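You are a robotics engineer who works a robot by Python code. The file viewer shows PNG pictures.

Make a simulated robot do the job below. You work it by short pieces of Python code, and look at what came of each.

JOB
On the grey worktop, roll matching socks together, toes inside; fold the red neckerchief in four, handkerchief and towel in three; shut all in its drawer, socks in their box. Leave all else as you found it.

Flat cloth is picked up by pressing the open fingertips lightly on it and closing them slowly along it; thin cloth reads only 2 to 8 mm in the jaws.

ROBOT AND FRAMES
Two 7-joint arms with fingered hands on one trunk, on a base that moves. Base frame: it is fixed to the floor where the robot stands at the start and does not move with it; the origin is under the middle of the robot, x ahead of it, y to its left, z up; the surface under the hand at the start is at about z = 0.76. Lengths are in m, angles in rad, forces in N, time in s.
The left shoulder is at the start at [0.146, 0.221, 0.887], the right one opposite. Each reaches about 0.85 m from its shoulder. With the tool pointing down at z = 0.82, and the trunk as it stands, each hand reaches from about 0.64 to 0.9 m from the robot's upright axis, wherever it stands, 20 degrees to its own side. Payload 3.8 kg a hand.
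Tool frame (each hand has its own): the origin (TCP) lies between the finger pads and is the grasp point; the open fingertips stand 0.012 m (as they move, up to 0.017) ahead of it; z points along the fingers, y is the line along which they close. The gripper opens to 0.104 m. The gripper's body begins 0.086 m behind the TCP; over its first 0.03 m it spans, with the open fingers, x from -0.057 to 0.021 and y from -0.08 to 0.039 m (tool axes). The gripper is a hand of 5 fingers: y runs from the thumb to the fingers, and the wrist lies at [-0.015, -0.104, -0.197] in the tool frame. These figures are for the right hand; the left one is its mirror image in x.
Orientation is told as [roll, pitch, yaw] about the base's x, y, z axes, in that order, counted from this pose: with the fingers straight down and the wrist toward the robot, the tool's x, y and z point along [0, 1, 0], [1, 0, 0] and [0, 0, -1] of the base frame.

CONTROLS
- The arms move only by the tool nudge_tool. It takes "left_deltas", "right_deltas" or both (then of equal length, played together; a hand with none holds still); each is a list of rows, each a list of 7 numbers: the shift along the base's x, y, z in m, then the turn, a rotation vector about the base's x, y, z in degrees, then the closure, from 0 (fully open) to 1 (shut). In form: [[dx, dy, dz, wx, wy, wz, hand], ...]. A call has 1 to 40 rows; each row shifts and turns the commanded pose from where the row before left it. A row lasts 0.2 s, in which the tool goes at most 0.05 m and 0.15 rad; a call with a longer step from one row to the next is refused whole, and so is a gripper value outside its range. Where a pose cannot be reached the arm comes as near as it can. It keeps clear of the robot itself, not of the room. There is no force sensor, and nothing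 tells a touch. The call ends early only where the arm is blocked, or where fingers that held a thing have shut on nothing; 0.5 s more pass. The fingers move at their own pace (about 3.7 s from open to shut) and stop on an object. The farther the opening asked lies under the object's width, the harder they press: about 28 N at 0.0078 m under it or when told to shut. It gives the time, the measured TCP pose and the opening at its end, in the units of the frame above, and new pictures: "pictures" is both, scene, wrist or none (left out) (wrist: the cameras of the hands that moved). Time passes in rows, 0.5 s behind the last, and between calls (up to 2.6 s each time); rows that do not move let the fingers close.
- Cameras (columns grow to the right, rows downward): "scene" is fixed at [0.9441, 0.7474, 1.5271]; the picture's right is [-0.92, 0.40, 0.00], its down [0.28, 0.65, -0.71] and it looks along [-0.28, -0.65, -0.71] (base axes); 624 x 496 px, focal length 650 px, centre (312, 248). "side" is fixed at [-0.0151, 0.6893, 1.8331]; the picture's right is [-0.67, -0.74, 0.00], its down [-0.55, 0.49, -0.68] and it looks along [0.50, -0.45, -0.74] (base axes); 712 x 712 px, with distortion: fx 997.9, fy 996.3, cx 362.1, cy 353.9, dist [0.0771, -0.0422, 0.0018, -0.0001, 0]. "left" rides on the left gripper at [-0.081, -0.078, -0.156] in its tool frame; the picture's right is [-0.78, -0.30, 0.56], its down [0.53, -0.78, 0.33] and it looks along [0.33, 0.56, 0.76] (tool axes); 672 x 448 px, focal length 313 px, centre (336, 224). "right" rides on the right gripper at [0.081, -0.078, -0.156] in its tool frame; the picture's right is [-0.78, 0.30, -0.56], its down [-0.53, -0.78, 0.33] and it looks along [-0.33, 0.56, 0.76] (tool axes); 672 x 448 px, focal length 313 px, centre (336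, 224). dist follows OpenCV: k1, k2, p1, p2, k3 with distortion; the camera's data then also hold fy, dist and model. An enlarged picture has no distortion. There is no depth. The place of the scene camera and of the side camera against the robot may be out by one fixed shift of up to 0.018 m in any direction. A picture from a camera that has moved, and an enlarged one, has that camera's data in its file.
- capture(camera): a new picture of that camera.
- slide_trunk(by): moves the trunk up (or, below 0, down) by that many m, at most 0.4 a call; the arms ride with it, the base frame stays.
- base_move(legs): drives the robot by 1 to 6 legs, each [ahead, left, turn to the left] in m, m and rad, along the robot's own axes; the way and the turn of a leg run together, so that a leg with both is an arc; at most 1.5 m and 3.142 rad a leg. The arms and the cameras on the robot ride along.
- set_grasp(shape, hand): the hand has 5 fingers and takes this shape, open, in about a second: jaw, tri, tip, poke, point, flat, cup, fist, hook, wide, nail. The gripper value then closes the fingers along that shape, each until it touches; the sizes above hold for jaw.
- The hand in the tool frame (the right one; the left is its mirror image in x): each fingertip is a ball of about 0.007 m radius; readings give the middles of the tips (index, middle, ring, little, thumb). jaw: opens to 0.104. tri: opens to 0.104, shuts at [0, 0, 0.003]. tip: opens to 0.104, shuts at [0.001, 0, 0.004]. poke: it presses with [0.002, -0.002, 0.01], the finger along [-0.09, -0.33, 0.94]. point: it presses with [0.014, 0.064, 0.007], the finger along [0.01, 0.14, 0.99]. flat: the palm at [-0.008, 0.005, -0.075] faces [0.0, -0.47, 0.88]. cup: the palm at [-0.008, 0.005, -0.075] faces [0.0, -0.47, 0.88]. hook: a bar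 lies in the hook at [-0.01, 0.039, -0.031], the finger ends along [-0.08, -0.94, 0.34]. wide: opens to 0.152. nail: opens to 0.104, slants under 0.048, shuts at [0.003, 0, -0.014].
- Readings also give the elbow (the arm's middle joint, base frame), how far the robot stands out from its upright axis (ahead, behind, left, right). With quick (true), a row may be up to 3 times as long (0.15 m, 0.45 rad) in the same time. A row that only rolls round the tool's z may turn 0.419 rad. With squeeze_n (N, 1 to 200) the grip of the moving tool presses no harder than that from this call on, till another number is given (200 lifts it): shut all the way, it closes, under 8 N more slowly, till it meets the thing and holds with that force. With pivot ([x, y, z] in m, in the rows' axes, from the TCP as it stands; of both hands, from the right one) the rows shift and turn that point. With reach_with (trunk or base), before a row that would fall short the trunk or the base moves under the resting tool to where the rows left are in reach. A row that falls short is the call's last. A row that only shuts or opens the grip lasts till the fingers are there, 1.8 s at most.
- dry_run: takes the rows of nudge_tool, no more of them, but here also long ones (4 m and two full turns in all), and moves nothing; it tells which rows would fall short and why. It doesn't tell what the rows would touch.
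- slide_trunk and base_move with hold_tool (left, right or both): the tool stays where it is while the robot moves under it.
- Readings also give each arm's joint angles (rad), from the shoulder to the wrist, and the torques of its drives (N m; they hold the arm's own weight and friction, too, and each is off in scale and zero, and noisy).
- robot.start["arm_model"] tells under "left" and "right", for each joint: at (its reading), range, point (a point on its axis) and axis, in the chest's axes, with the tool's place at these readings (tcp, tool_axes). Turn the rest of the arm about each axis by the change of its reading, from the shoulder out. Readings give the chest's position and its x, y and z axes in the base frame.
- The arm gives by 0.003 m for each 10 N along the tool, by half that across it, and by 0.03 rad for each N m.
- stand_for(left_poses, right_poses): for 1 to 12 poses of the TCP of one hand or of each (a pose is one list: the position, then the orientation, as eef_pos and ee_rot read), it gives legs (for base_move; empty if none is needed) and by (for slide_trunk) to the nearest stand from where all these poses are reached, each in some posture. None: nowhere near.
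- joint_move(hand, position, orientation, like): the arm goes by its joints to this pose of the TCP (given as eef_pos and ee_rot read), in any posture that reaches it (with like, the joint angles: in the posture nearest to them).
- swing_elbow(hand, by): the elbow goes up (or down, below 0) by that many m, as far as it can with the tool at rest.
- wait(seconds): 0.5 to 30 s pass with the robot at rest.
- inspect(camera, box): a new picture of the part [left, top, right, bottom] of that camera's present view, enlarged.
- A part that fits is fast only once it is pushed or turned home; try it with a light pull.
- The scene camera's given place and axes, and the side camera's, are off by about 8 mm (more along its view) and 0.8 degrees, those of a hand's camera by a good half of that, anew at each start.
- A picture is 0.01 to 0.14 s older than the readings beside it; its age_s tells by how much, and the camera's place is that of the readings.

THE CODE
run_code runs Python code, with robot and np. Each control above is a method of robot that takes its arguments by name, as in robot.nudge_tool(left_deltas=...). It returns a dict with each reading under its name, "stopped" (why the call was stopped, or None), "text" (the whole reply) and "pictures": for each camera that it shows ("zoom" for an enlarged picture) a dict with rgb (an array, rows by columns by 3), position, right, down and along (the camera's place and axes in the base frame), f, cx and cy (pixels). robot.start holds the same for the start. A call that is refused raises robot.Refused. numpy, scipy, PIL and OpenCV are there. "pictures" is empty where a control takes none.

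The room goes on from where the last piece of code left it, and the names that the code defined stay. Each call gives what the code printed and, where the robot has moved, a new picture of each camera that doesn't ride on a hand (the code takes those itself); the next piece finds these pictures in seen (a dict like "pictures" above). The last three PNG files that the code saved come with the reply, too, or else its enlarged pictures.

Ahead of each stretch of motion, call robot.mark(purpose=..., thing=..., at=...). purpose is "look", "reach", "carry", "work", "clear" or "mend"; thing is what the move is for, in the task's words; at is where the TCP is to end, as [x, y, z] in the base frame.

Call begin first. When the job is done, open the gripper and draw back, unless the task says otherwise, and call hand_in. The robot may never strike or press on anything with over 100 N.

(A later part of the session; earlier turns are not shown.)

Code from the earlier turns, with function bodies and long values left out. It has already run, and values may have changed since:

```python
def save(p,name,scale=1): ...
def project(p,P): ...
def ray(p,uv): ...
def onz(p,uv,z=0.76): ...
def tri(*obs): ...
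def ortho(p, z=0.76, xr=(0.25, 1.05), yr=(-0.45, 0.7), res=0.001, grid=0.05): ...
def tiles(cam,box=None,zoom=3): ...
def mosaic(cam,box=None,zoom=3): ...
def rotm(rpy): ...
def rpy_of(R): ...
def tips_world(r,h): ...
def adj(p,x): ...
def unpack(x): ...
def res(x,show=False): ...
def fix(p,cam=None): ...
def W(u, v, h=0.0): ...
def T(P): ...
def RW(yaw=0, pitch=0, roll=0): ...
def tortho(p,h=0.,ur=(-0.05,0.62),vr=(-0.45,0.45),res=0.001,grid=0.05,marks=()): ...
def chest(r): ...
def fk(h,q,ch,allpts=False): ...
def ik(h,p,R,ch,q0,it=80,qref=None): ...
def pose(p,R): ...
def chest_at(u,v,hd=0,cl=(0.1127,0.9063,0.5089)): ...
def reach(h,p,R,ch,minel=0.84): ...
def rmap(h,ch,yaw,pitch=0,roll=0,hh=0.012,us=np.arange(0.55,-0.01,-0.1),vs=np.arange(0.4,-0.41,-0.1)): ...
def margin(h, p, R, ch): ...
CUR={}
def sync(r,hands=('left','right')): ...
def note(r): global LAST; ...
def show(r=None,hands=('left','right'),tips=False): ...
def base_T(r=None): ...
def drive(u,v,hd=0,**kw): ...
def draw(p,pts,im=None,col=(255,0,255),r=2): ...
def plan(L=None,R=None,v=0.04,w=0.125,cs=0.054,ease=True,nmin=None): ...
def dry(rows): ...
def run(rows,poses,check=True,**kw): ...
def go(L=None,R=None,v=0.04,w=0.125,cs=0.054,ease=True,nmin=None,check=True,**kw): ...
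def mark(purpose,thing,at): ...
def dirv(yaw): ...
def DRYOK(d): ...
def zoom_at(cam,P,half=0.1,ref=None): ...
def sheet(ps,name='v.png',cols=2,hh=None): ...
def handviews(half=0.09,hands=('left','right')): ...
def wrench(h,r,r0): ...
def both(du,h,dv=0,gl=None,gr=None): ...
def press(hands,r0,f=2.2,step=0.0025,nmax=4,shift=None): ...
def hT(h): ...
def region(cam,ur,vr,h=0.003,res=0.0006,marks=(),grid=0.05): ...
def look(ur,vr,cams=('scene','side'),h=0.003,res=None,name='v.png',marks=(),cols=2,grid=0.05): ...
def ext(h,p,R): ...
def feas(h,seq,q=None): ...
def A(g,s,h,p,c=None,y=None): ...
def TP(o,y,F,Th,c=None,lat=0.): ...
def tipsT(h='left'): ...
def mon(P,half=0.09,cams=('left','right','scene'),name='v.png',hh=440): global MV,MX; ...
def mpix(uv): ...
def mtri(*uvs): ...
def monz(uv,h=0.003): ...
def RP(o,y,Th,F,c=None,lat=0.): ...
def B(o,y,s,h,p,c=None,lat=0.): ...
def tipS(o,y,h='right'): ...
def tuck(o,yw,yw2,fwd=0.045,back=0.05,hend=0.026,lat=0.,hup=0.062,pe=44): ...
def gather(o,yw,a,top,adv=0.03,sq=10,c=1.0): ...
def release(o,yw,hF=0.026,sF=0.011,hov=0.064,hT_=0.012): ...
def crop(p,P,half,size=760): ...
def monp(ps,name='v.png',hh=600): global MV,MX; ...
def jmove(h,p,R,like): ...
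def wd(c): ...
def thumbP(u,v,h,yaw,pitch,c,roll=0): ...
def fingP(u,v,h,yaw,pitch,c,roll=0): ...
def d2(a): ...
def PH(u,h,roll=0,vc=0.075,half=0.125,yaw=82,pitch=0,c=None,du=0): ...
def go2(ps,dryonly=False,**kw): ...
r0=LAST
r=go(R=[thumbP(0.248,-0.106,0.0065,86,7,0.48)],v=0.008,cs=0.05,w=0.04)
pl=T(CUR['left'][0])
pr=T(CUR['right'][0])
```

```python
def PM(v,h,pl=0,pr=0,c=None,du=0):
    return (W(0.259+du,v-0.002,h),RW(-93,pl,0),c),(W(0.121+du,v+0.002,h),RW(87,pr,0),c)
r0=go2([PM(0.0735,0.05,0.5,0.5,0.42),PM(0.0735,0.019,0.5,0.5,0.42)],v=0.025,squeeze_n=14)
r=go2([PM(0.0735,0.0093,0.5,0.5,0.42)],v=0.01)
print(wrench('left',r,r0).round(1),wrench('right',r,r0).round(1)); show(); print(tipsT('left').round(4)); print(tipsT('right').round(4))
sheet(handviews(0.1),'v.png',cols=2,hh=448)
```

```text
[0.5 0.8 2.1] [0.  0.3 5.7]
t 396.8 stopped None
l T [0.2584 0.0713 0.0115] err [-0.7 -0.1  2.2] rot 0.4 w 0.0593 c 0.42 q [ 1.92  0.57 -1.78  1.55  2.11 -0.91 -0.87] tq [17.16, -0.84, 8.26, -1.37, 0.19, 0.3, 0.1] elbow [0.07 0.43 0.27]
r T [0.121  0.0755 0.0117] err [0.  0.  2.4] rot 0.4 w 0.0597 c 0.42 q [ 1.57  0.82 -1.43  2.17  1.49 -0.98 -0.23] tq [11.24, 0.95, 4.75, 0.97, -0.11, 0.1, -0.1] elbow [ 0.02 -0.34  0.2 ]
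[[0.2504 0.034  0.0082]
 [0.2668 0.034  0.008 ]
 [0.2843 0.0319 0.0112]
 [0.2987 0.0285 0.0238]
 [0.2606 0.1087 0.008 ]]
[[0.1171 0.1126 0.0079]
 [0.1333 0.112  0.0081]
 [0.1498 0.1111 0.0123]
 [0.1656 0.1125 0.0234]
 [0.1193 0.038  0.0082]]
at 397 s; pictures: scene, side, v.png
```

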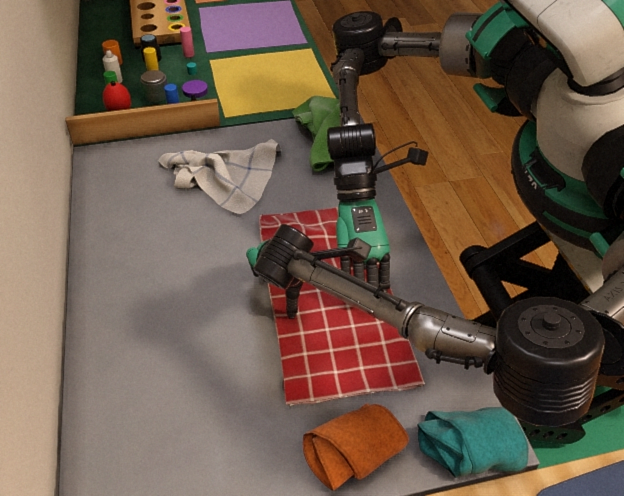

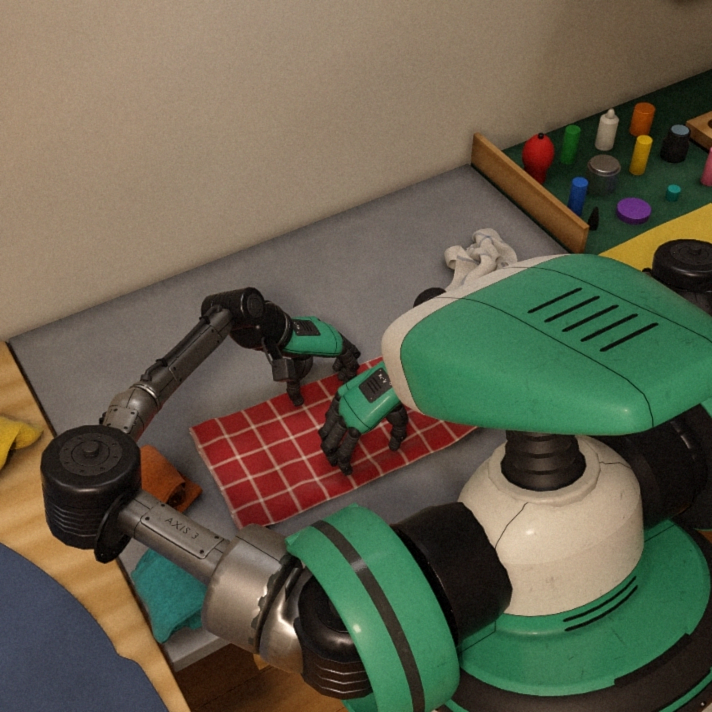

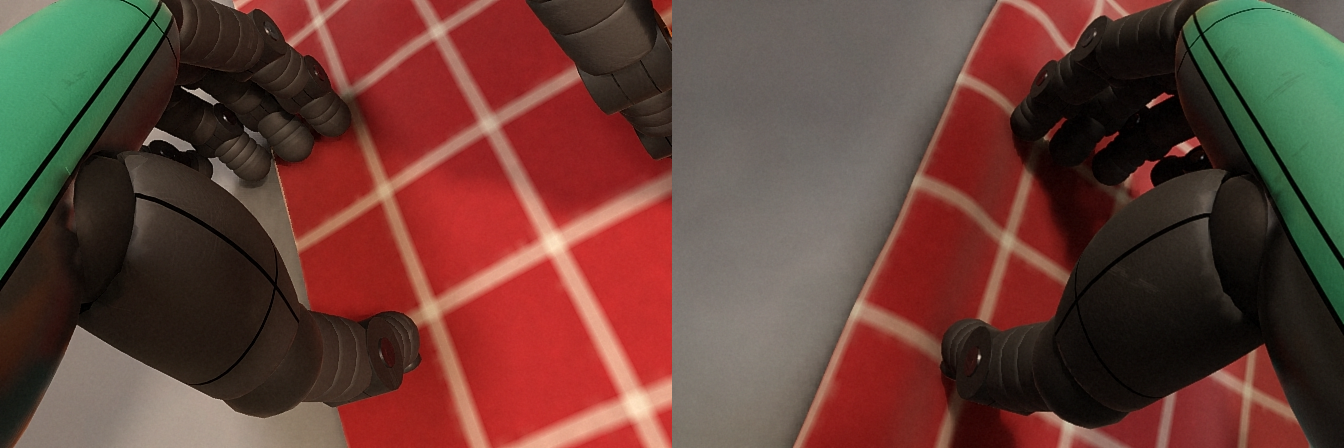

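```python
a,b=PM(0.0735,0.0093,0.5,0.5,1.0); a=(a[0]-[0,0,0.001],a[1],a[2])
a0=(a[0],a[1],0.44); b0=(b[0],b[1],0.44)
go(L=[a0,a],R=[b0,b],cs=0.045,squeeze_n=14)
show()
mark('work','red neckerchief: second fold',W(0.19,0.0735,0.23))
go2([PM(0.0735,0.045,0.5,0.5)],v=0.02)
show()
sheet(handviews(0.12)+[zoom_at('scene',W(0.2,0.075,0.02),0.22)],'v.png',cols=3,hh=420)
```

```text
t 401.6 stopped None
l T [0.2581 0.0711 0.0113] err [-1.  -0.3  3. ] rot 0.4 w 0.011 c 1.00 q [ 1.92  0.57 -1.78  1.55  2.11 -0.9  -0.87] tq [16.77, 0.16, 7.38, -1.83, 0.0, 0.24, 0.08] elbow [0.07 0.43 0.27]
r T [0.121  0.0755 0.0111] err [0.  0.  1.8] rot 0.4 w 0.011 c 1.00 q [ 1.57  0.82 -1.43  2.17  1.49 -0.98 -0.23] tq [11.66, 0.98, 5.34, 1.43, 0.04, 0.12, -0.1] elbow [ 0.02 -0.34  0.2 ]
t 402.6 stopped None
l T [0.2585 0.0715 0.0466] err [-0.5  0.1  1.6] rot 0.4 w 0.0103 c 1.00 q [ 1.98  0.58 -1.76  1.56  2.14 -0.95 -0.84] tq [18.39, -0.78, 9.17, -1.97, 0.31, 0.29, 0.15] elbow [0.07 0.43 0.28]
r T [0.1213 0.0755 0.045 ] err [ 0.3 -0.1  0. ] rot 0.3 w 0.0095 c 1.00 q [ 1.62  0.82 -1.37  2.18  1.56 -1.04 -0.21] tq [13.26, 0.21, 7.15, 0.77, 0.12, 0.66, -0.07] elbow [ 0.03 -0.34  0.21]
at 403 s; pictures: scene, side, v.png
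```

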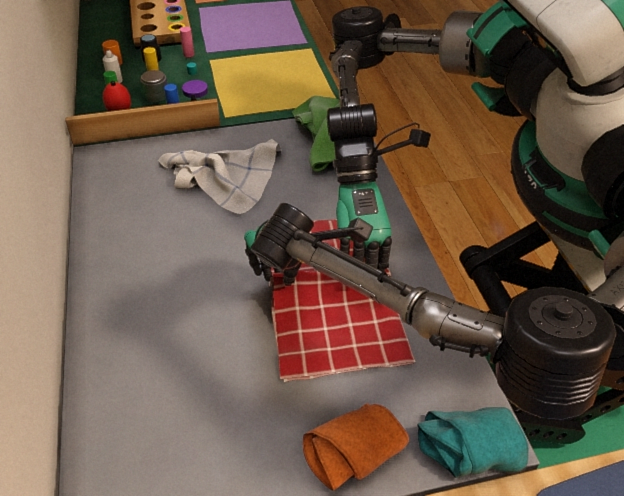

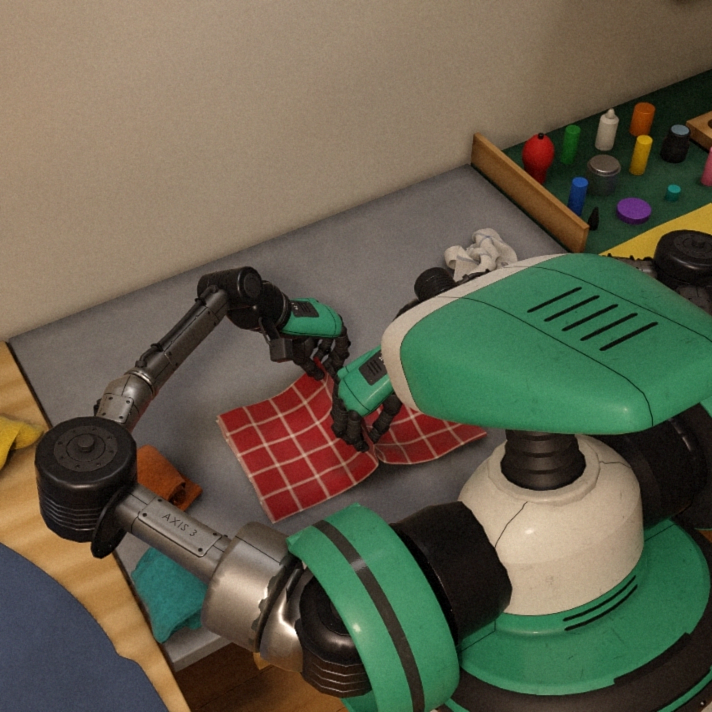

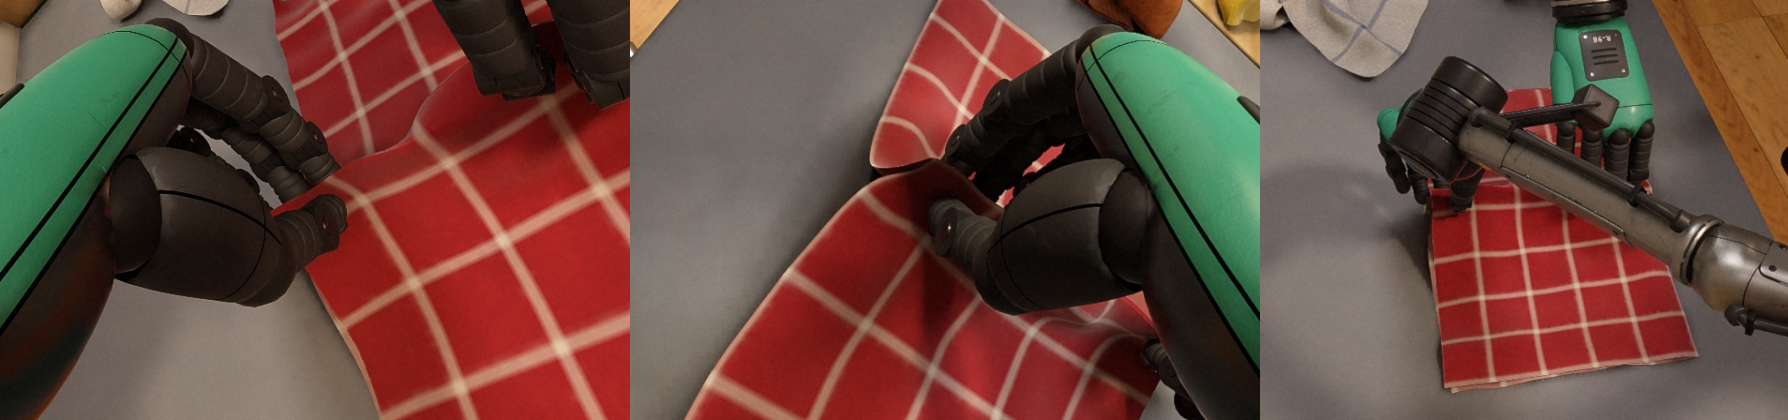

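```python
go2([PM(0.07,0.12,0.5,0.5,du=-0.01),PM(0.045,0.195,0.5,0.5,du=-0.03)],v=0.03)
show()
mon(W(0.16,0.045,0.09),0.17,cams=('scene','side'),hh=520)
sheet([robot.capture(camera=c)['pictures'][c] for c in('left','right')],'h.png',cols=2,hh=448)
```

```text
t 404.7 stopped None
l T [0.2285 0.0426 0.1968] err [-0.6 -0.3  1.8] rot 0.4 w 0.0099 c 1.00 q [ 2.24  0.54 -1.66  1.58  2.27 -1.13 -0.65] tq [17.0, -0.12, 8.92, -2.71, 0.18, 0.55, 0.01] elbow [0.06 0.42 0.35]
r T [0.092  0.0469 0.1956] err [ 0.9 -0.3  0.6] rot 0.3 w 0.0095 c 1.00 q [ 1.86  0.87 -1.11  2.22  1.92 -1.28 -0.12] tq [11.58, 0.53, 6.32, -1.94, -0.03, 0.8, -0.13] elbow [ 0.02 -0.36  0.27]
at 406 s; pictures: scene, side, v.png, h.png
```

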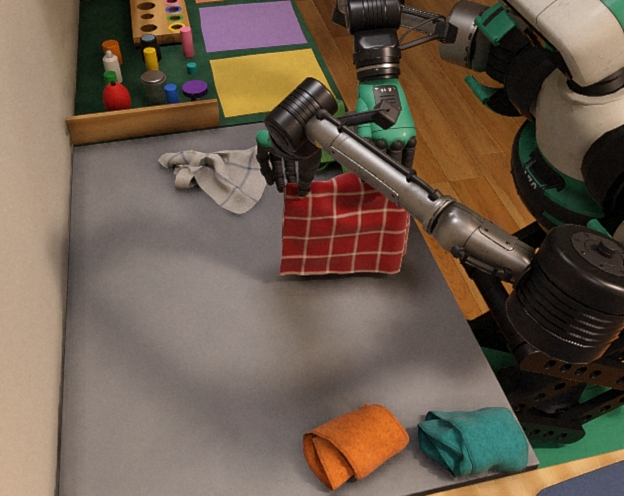

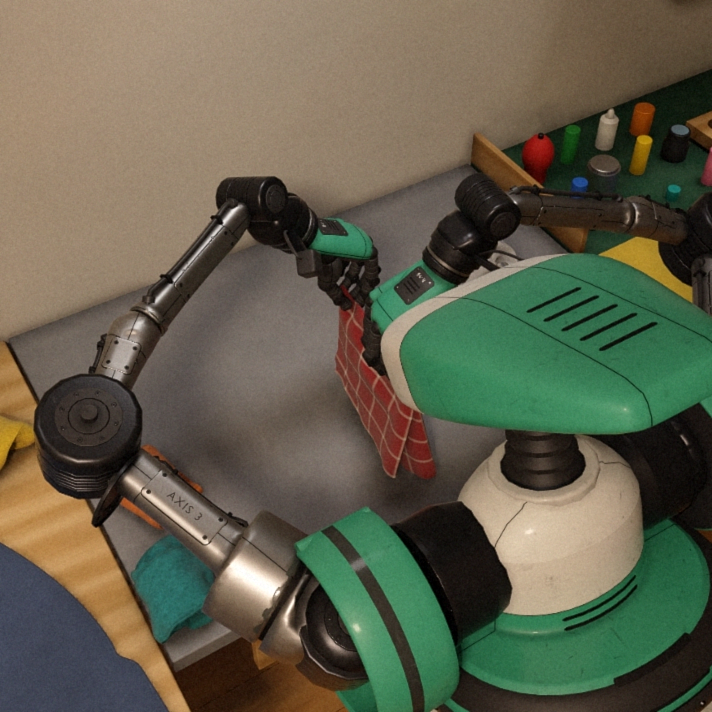

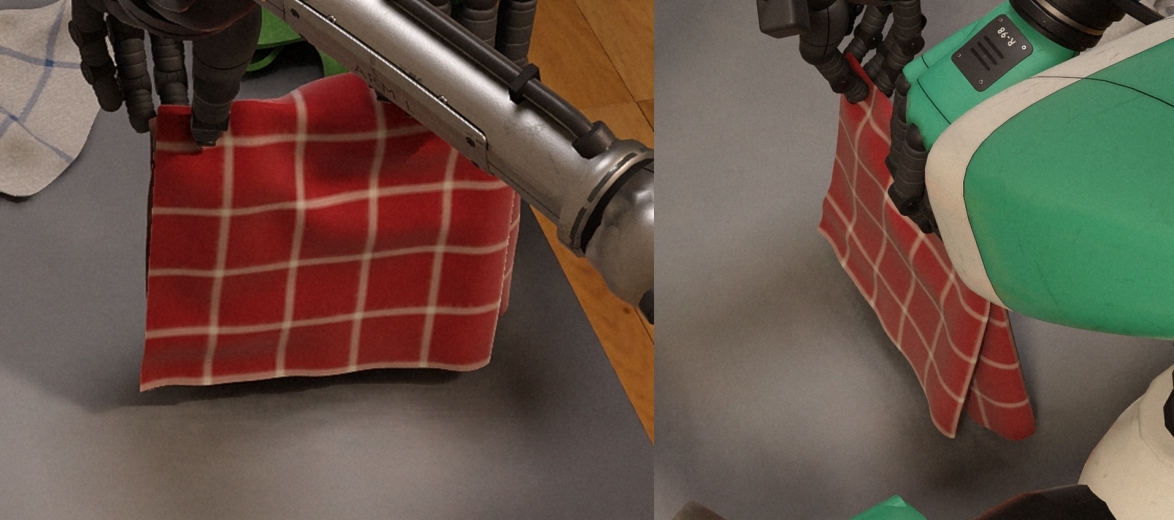

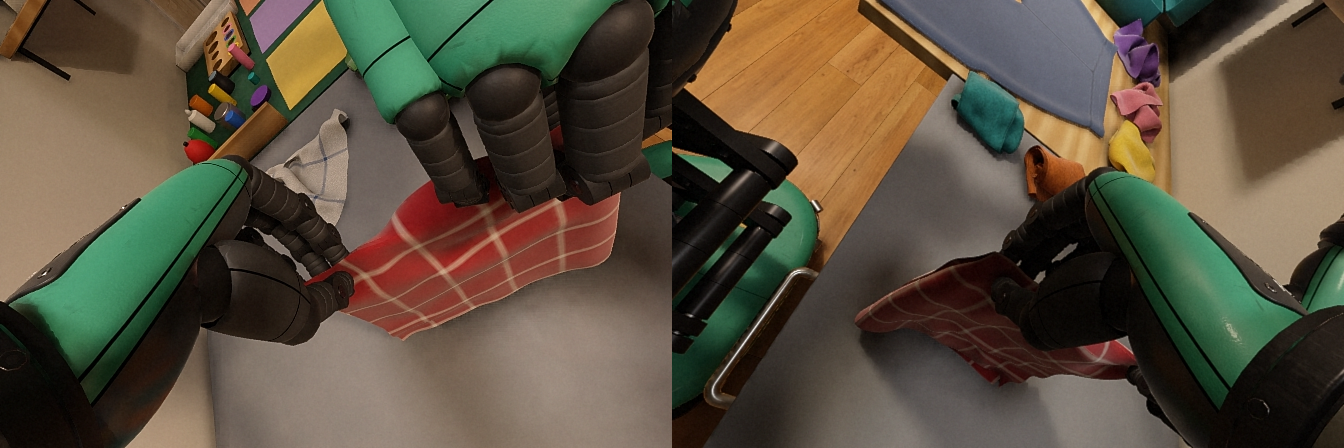

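```python
print(mtri((141,390),(820,230)),mtri((487,365),(953,437)))
path=[PM(0.075,0.172,4,-4,du=-0.04),PM(0.115,0.145,10,-10,du=-0.045),PM(0.18,0.085,22,-22,du=-0.05),PM(0.235,0.026,32,-32,du=-0.05)]
go2(path,dryonly=True,v=0.025)
```

```text
(array([0.2638, 0.0579, 0.0302]), [0.0005, 0.0005]) (array([0.0734, 0.0692, 0.0151]), [0.0001, 0.0001])
12 True
at 406 s; pictures: scene, side
```

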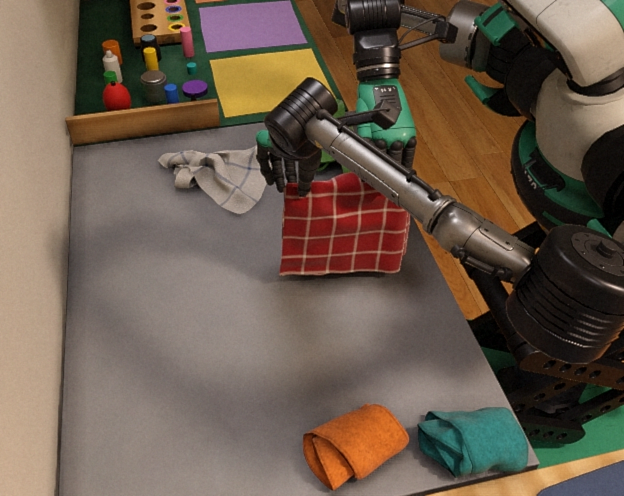

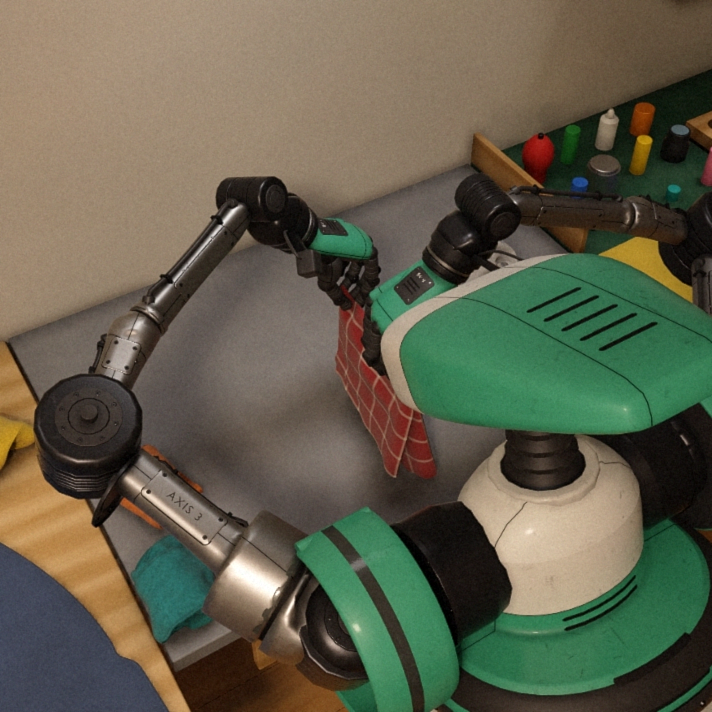

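```python
path=[PM(0.005,0.19,0.5,0.5,du=-0.04),PM(0.035,0.173,2,-2,du=-0.043),PM(0.085,0.155,6,-6,du=-0.046),PM(0.16,0.092,14,-14,du=-0.05),PM(0.228,0.023,21,-21,du=-0.05)]
go2(path,v=0.022)
show()
look((0.0,0.3),(-0.03,0.33),cams=('scene','side'),h=0.006,name='o.png',cols=2)
sheet([robot.capture(camera=c)['pictures'][c] for c in('left','right')],'h.png',cols=2,hh=448)
```

```text
t 409.8 stopped None
l T [0.2087 0.226  0.0241] err [-0.2  0.1  1.1] rot 0.2 w 0.0099 c 1.00 q [ 1.73  1.17 -1.64  1.76  2.5  -1.01 -1.44] tq [14.18, 0.38, 8.64, -0.61, 0.48, -0.01, 0.11] elbow [-0.05  0.55  0.24]
r T [0.0712 0.2293 0.023 ] err [ 0.  -0.7  0. ] rot 0.2 w 0.0091 c 1.00 q [ 1.86  0.02 -1.6   1.74  1.49 -1.27  0.21] tq [14.22, -0.07, 7.65, 0.32, -0.22, 0.27, -0.07] elbow [ 0.1  -0.13  0.25]
at 410 s; pictures: scene, side, o.png, h.png
```

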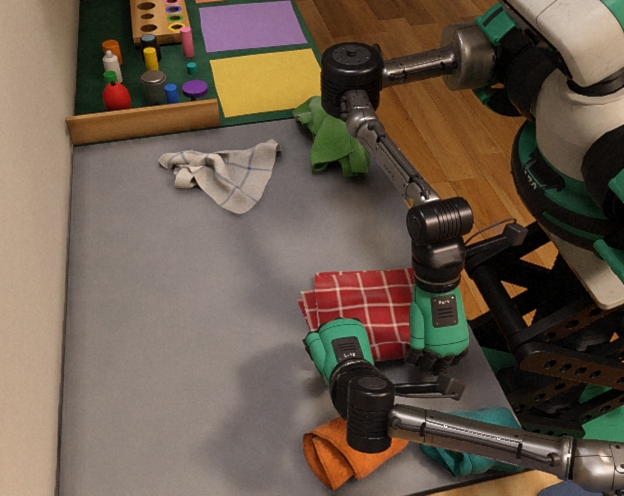

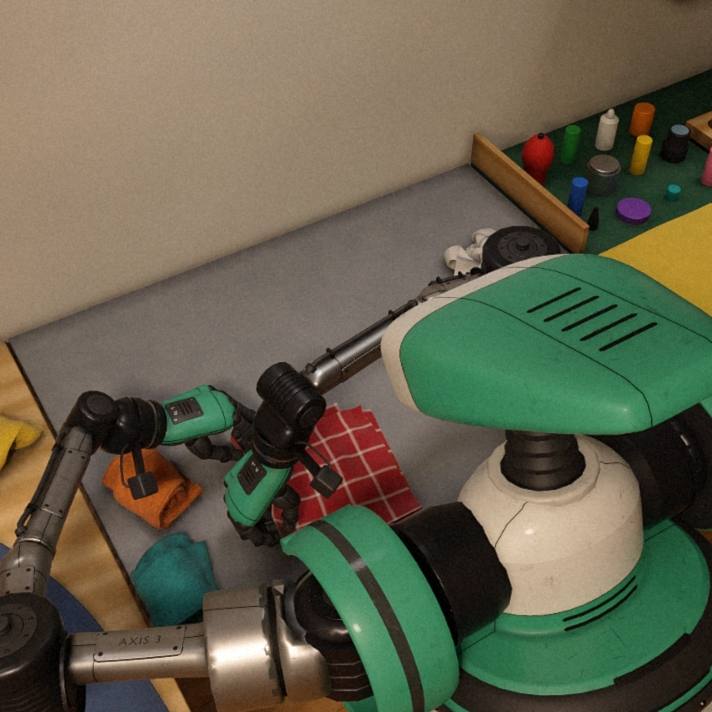

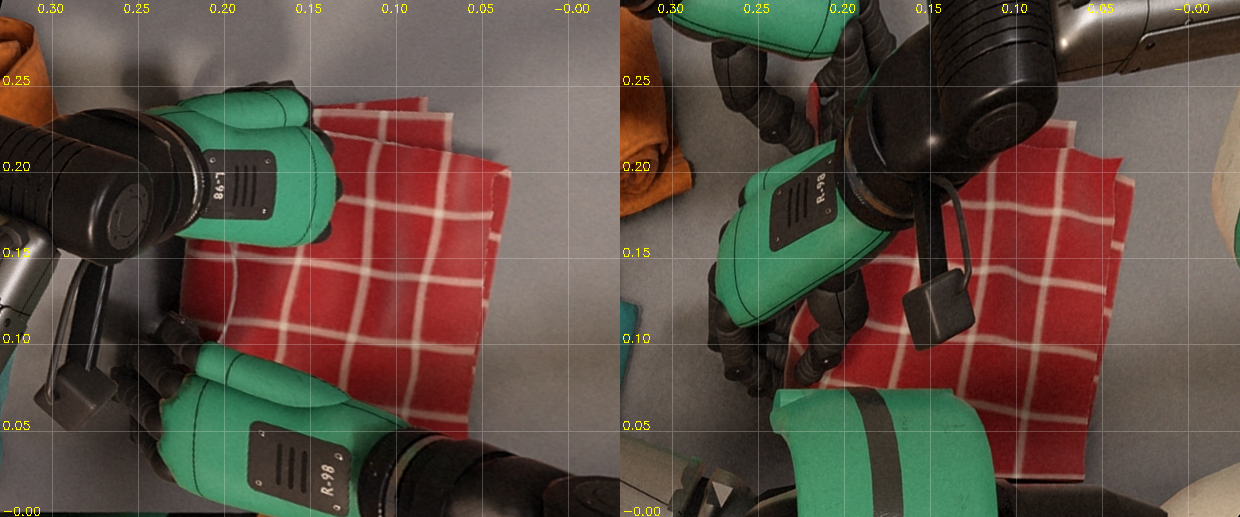

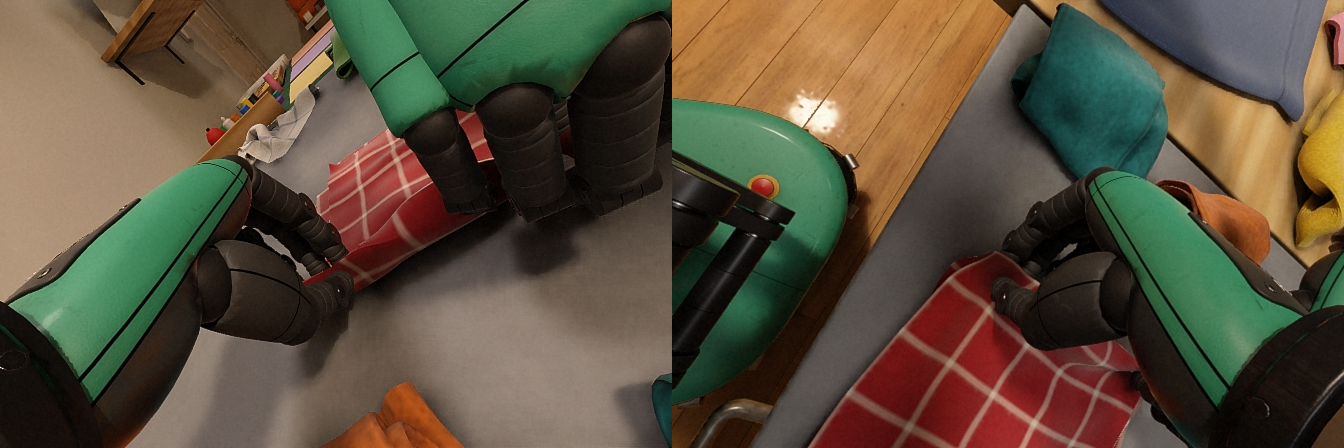

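```python
mark('clear','red neckerchief',W(0.21,0.24,0.09))
go2([PM(0.231,0.023,21,-21,0.82,du=-0.05),PM(0.243,0.045,18,-18,0.72,du=-0.05)],v=0.015,cs=0.06)
go(L=[(W(0.235,0.24,0.085),RW(-85,8,0),0.72),(W(0.27,0.20,0.10),RW(-70,2,0),0.75)],R=[(W(0.07,0.20,0.095),RW(70,-10,0),0.65),(W(0.11,0.02,0.10),RW(25,0,0),0.5)],v=0.04)
show()
look((0.0,0.28),(0.0,0.3),cams=('scene','side','left','right'),h=0.006,name='o.png',cols=2)
```

```text
DRY: right hand would fall short: row 10, 11 (row 10: joint 4 at its end (1 is at the shoulder); short by 0.006 m and 0.017 rad; the last pose is in reach with the trunk moved by 0.05 m; with reach_with the robot looks for a place from which the rows are in reach)
left fingertips at the last pose, as now bent (base frame): [[0.752, 0.212, 0.857], [0.769, 0.215, 0.857], [0.786, 0.217, 0.861], [0.801, 0.218, 0.873], [0.751, 0.255, 0.857]]
right fingertips at the last pose, as now bent (base frame): [[0.585, 0.097, 0.856], [0.588, 0.08, 0.856], [0.593, 0.065, 0.86], [0.599, 0.05, 0.872], [0.544, 0.08, 0.857]]
Traceback (most recent call last):
  File "code135", line 3, in <module>
    go(L=[(W(0.235,0.24,0.085),RW(-85,8,0),0.72),(W(0.27,0.20,0.10),RW(-70,2,0),0.75)],R=[(W(0.07,0.20,0.095),RW(70,-10,0),0.65),(W(0.11,0.02,0.10),RW(25,0,0),0.5)],v=0.04)
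    ~~^^^^^^^^^^^^^^^^^^^^^^^^^^^^^^^^^^^^^^^^^^^^^^^^^^^^^^^^^^^^^^^^^^^^^^^^^^^^^^^^^^^^^^^^^^^^^^^^^^^^^^^^^^^^^^^^^^^^^^^^^^^^^^^^^^^^^^^^^^^^^^^^^^^^^^^^^^^^^^^^^^^^^^
  File "code13", line 48, in go
    return run(*plan(L,R,v,w,cs,ease,nmin),check=check,**kw)
  File "code13", line 39, in run
    if not DRYOK(d): print('DRY:',tx[:700]); raise RuntimeError('dry run short')
                                             ^^^^^^^^^^^^^^^^^^^^^^^^^^^^^^^^^^^
RuntimeError: dry run short
at 411 s; pictures: scene, side
```

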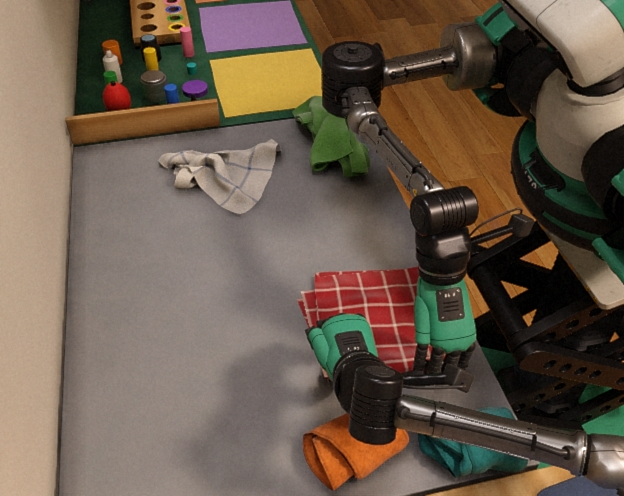

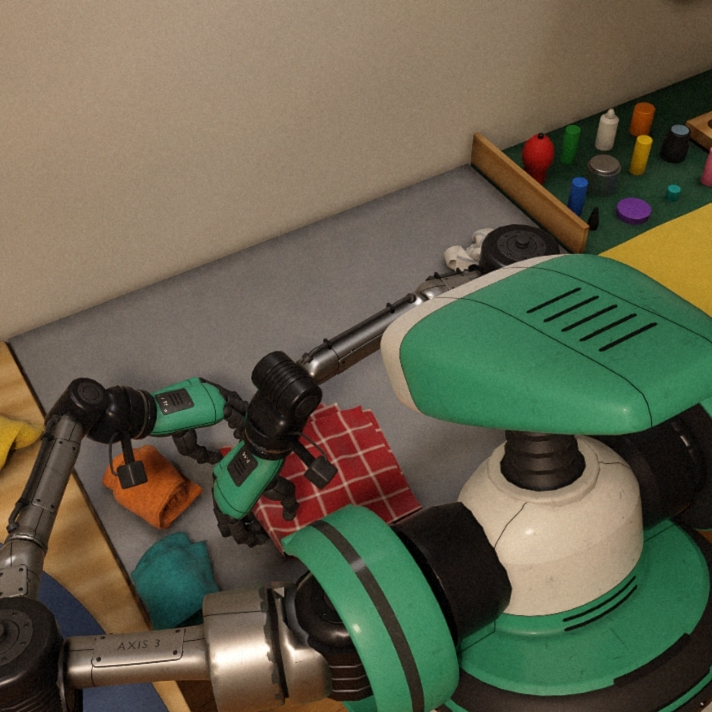

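```python
mark('mend','red neckerchief: straighten the top half',W(0.165,0.04,0.09))
go(L=[(W(0.235,0.245,0.085),RW(-88,8,0),0.75),(W(0.285,0.21,0.10),RW(-80,2,0),0.8)],R=[(W(0.08,0.20,0.095),RW(72,-10,0),0.65),(W(0.17,0.035,0.10),RW(22,0,0),0.52)],v=0.04)
show()
look((0.0,0.28),(0.0,0.3),cams=('scene','side','left','right'),h=0.006,name='o.png',cols=2)
```

```text
t 414.7 stopped None
l T [0.2853 0.2098 0.1015] err [ 0.2 -0.2  1.5] rot 0.3 w 0.0224 c 0.80 q [ 2.02  0.93 -1.67  1.62  2.14 -1.09 -0.83] tq [16.55, -0.95, 8.96, -1.42, 0.33, 0.41, 0.09] elbow [0.01 0.51 0.29]
r T [0.1699 0.0349 0.1012] err [-0.1 -0.1  1.2] rot 0.2 w 0.049 c 0.52 q [ 1.92  0.82 -1.49  2.34  1.09 -1.37  1.18] tq [12.94, -0.09, 6.84, -0.53, -0.76, 0.22, -0.06] elbow [ 0.03 -0.34  0.27]
at 415 s; pictures: scene, side, o.png
```

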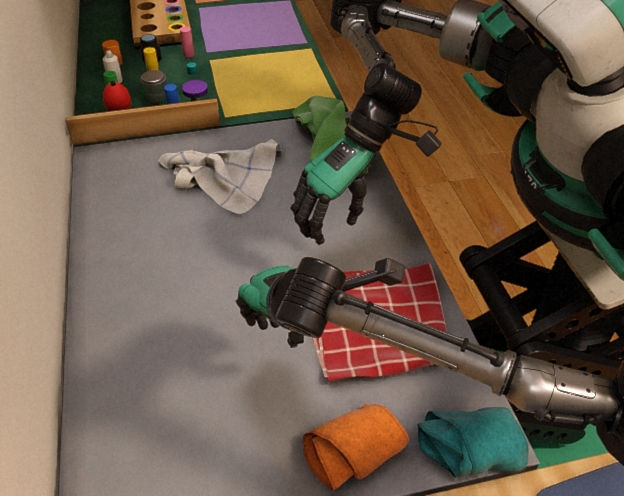

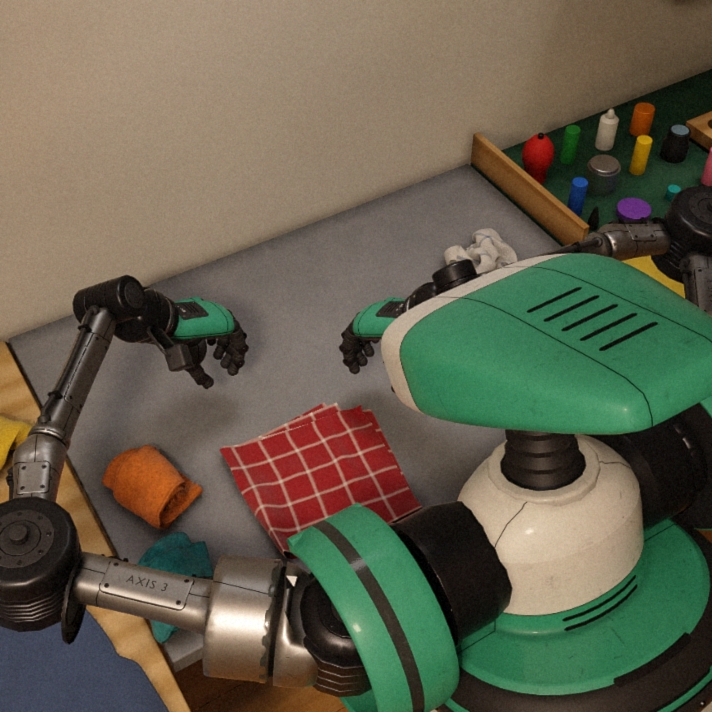

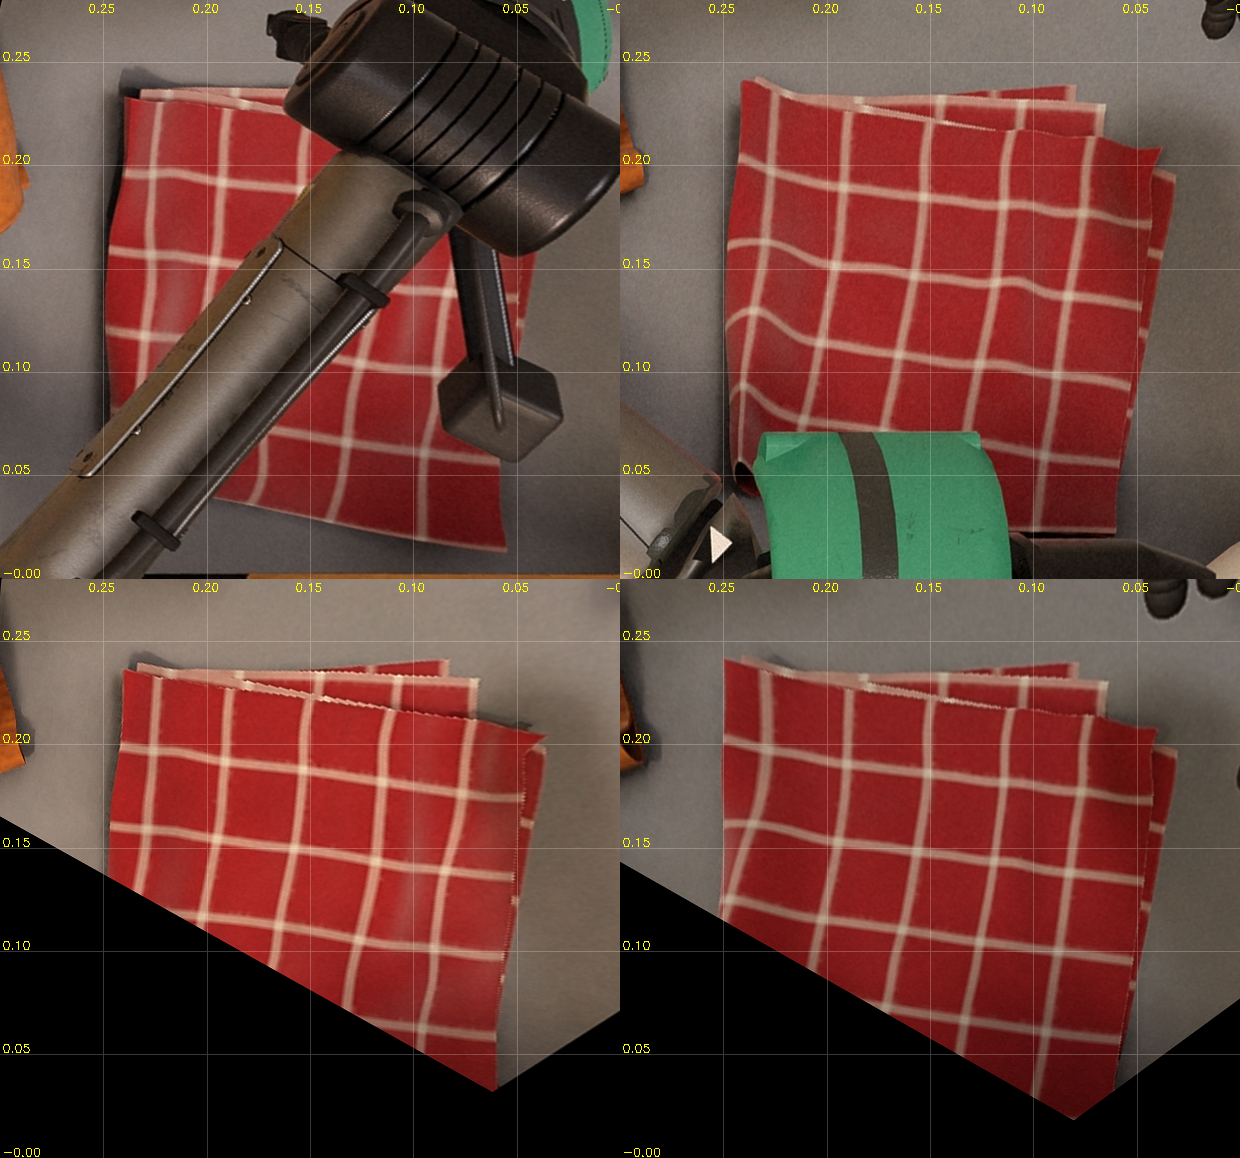

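```python
sheet([zoom_at('right',W(0.15,0.06,0),0.11),zoom_at('side',W(0.15,0.06,0),0.11),zoom_at('left',W(0.15,0.07,0),0.11)],'v.png',cols=3,hh=440)
look((0.09,0.26),(0.0,0.15),cams=('right','side'),h=0.003,name='o.png',cols=2,grid=0.01)
```

```text
at 415 s; pictures: v.png, o.png
```

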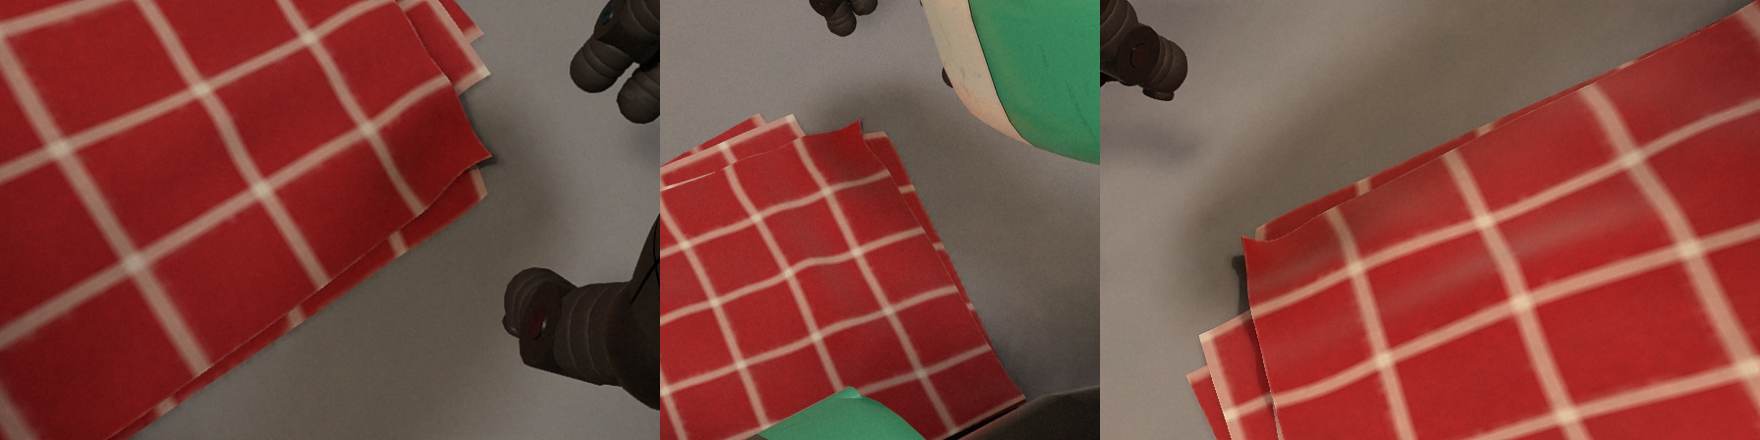

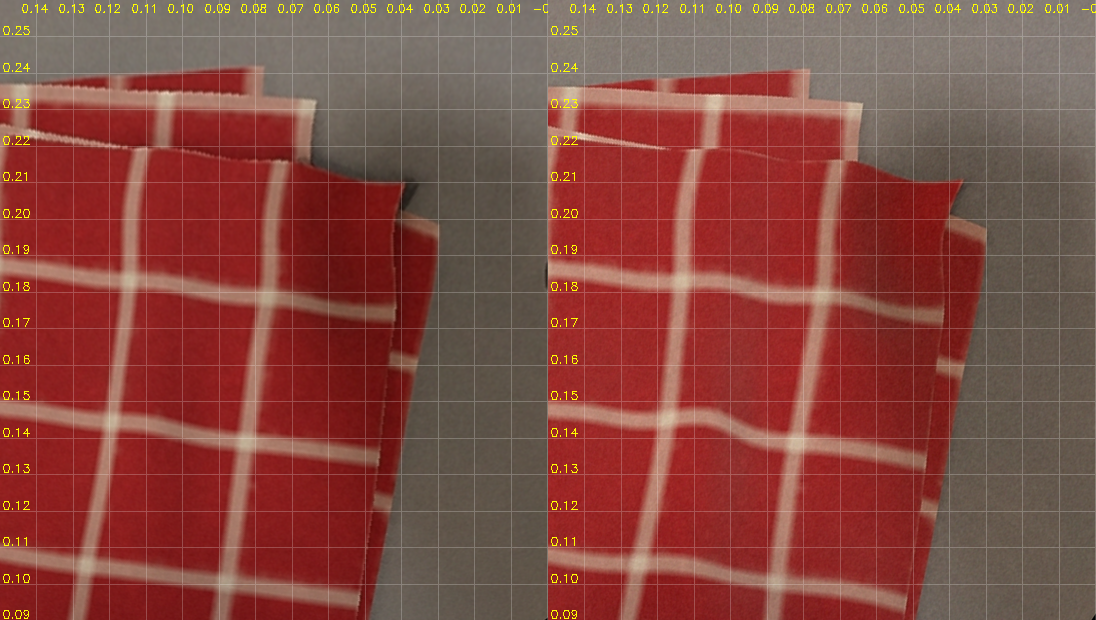

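```python
P0=thumbP(0.127,0.057,0.006,-9,-0.5,0.55)
mark('mend','red neckerchief: straighten the top half',P0[0])
r0=go(R=[thumbP(0.127,0.057,0.04,-5,-0.5,0.55),thumbP(0.127,0.057,0.015,-9,-0.5,0.55)],v=0.025,squeeze_n=10)
r=go(R=[P0],v=0.01)
print(wrench('right',r,r0).round(1)); show(hands=('right',)); print(tipsT('right').round(4))
sheet([zoom_at('right',W(0.16,0.06,0),0.09),zoom_at('left',W(0.16,0.06,0),0.09)],'v.png',cols=2,hh=440)
```

```text
[-1.  -0.8  6.1]
t 417.0 stopped None
r T [0.1581 0.0525 0.0119] err [0.1 0.4 3.2] rot 0.4 w 0.0479 c 0.55 q [ 1.81  0.54 -1.69  2.26  0.82 -1.7   1.88] tq [11.14, 0.51, 4.93, 0.36, -0.45, 0.14, -0.13] elbow [ 0.08 -0.27  0.24]
[[0.189  0.0537 0.0077]
 [0.1872 0.0365 0.0079]
 [0.1848 0.0205 0.0123]
 [0.184  0.0048 0.0233]
 [0.126  0.0573 0.009 ]]
at 417 s; pictures: scene, side, v.png
```

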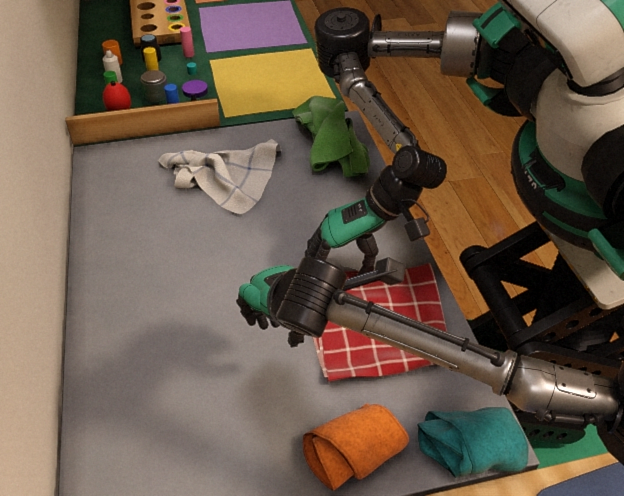

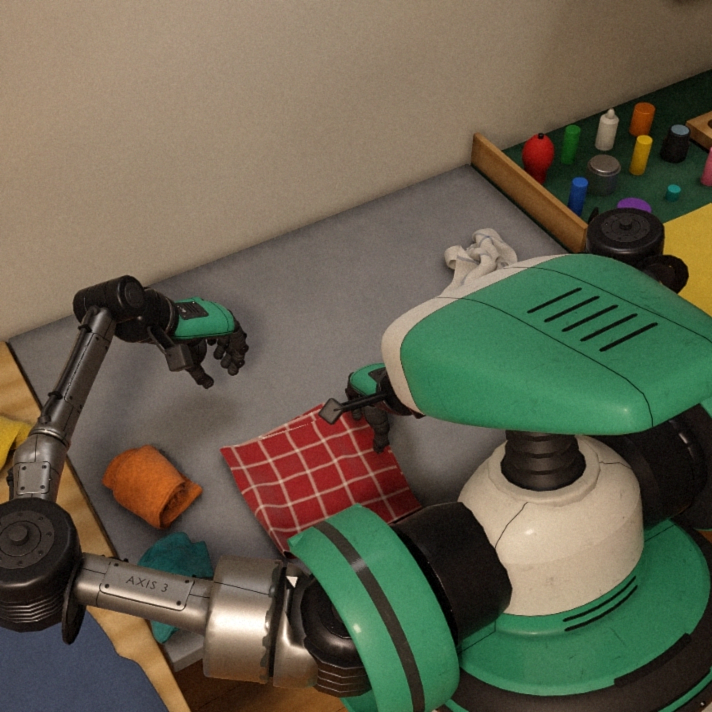

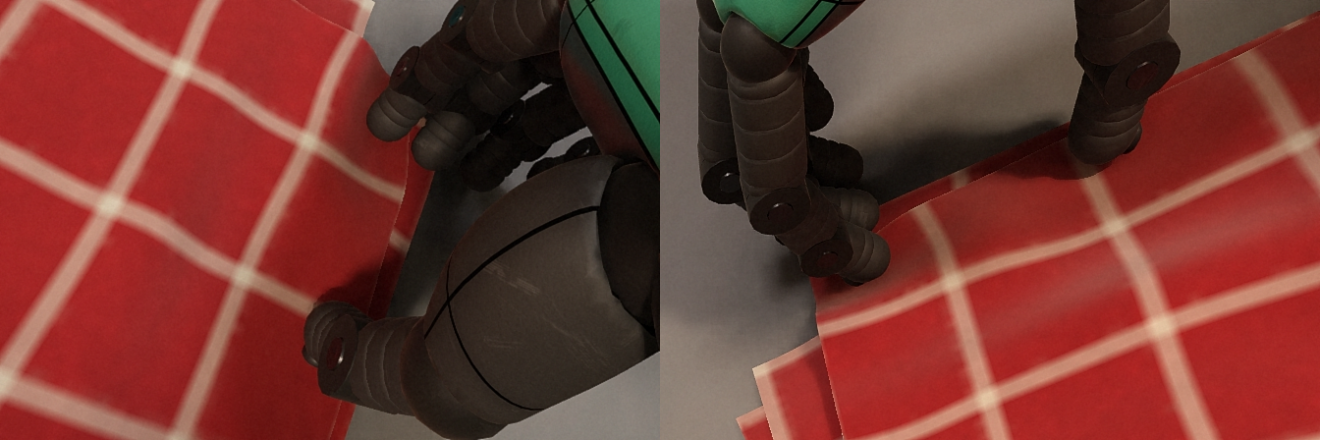

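```python
go(R=[(None,None,1.0)],cs=0.045,squeeze_n=10)
show(hands=('right',))
go(R=[(W(0.162,0.058,0.03),None,None),(W(0.172,0.08,0.05),RW(-3,0,0),None)],v=0.015)
show(hands=('right',))
sheet([zoom_at('right',W(0.16,0.10,0),0.13),zoom_at('left',W(0.16,0.10,0),0.13)],'v.png',cols=2,hh=440)
look((0.0,0.28),(0.0,0.3),cams=('scene','side'),h=0.006,name='o.png',cols=2)
```

```text
t 419.9 stopped None
r T [0.1587 0.0527 0.0114] err [0.7 0.5 2.7] rot 0.5 w 0.0125 c 1.00 q [ 1.81  0.54 -1.69  2.26  0.82 -1.69  1.88] tq [11.48, 0.08, 4.8, 0.57, -0.14, -0.1, -0.17] elbow [ 0.08 -0.27  0.24]
t 421.4 stopped None
r T [0.1723 0.0801 0.051 ] err [0.3 0.1 1. ] rot 0.3 w 0.0065 c 1.00 q [ 1.88  0.48 -1.61  2.19  0.92 -1.66  1.74] tq [14.36, 0.73, 7.22, 0.04, -0.8, -0.04, -0.12] elbow [ 0.09 -0.26  0.26]
at 422 s; pictures: scene, side, v.png, o.png
```

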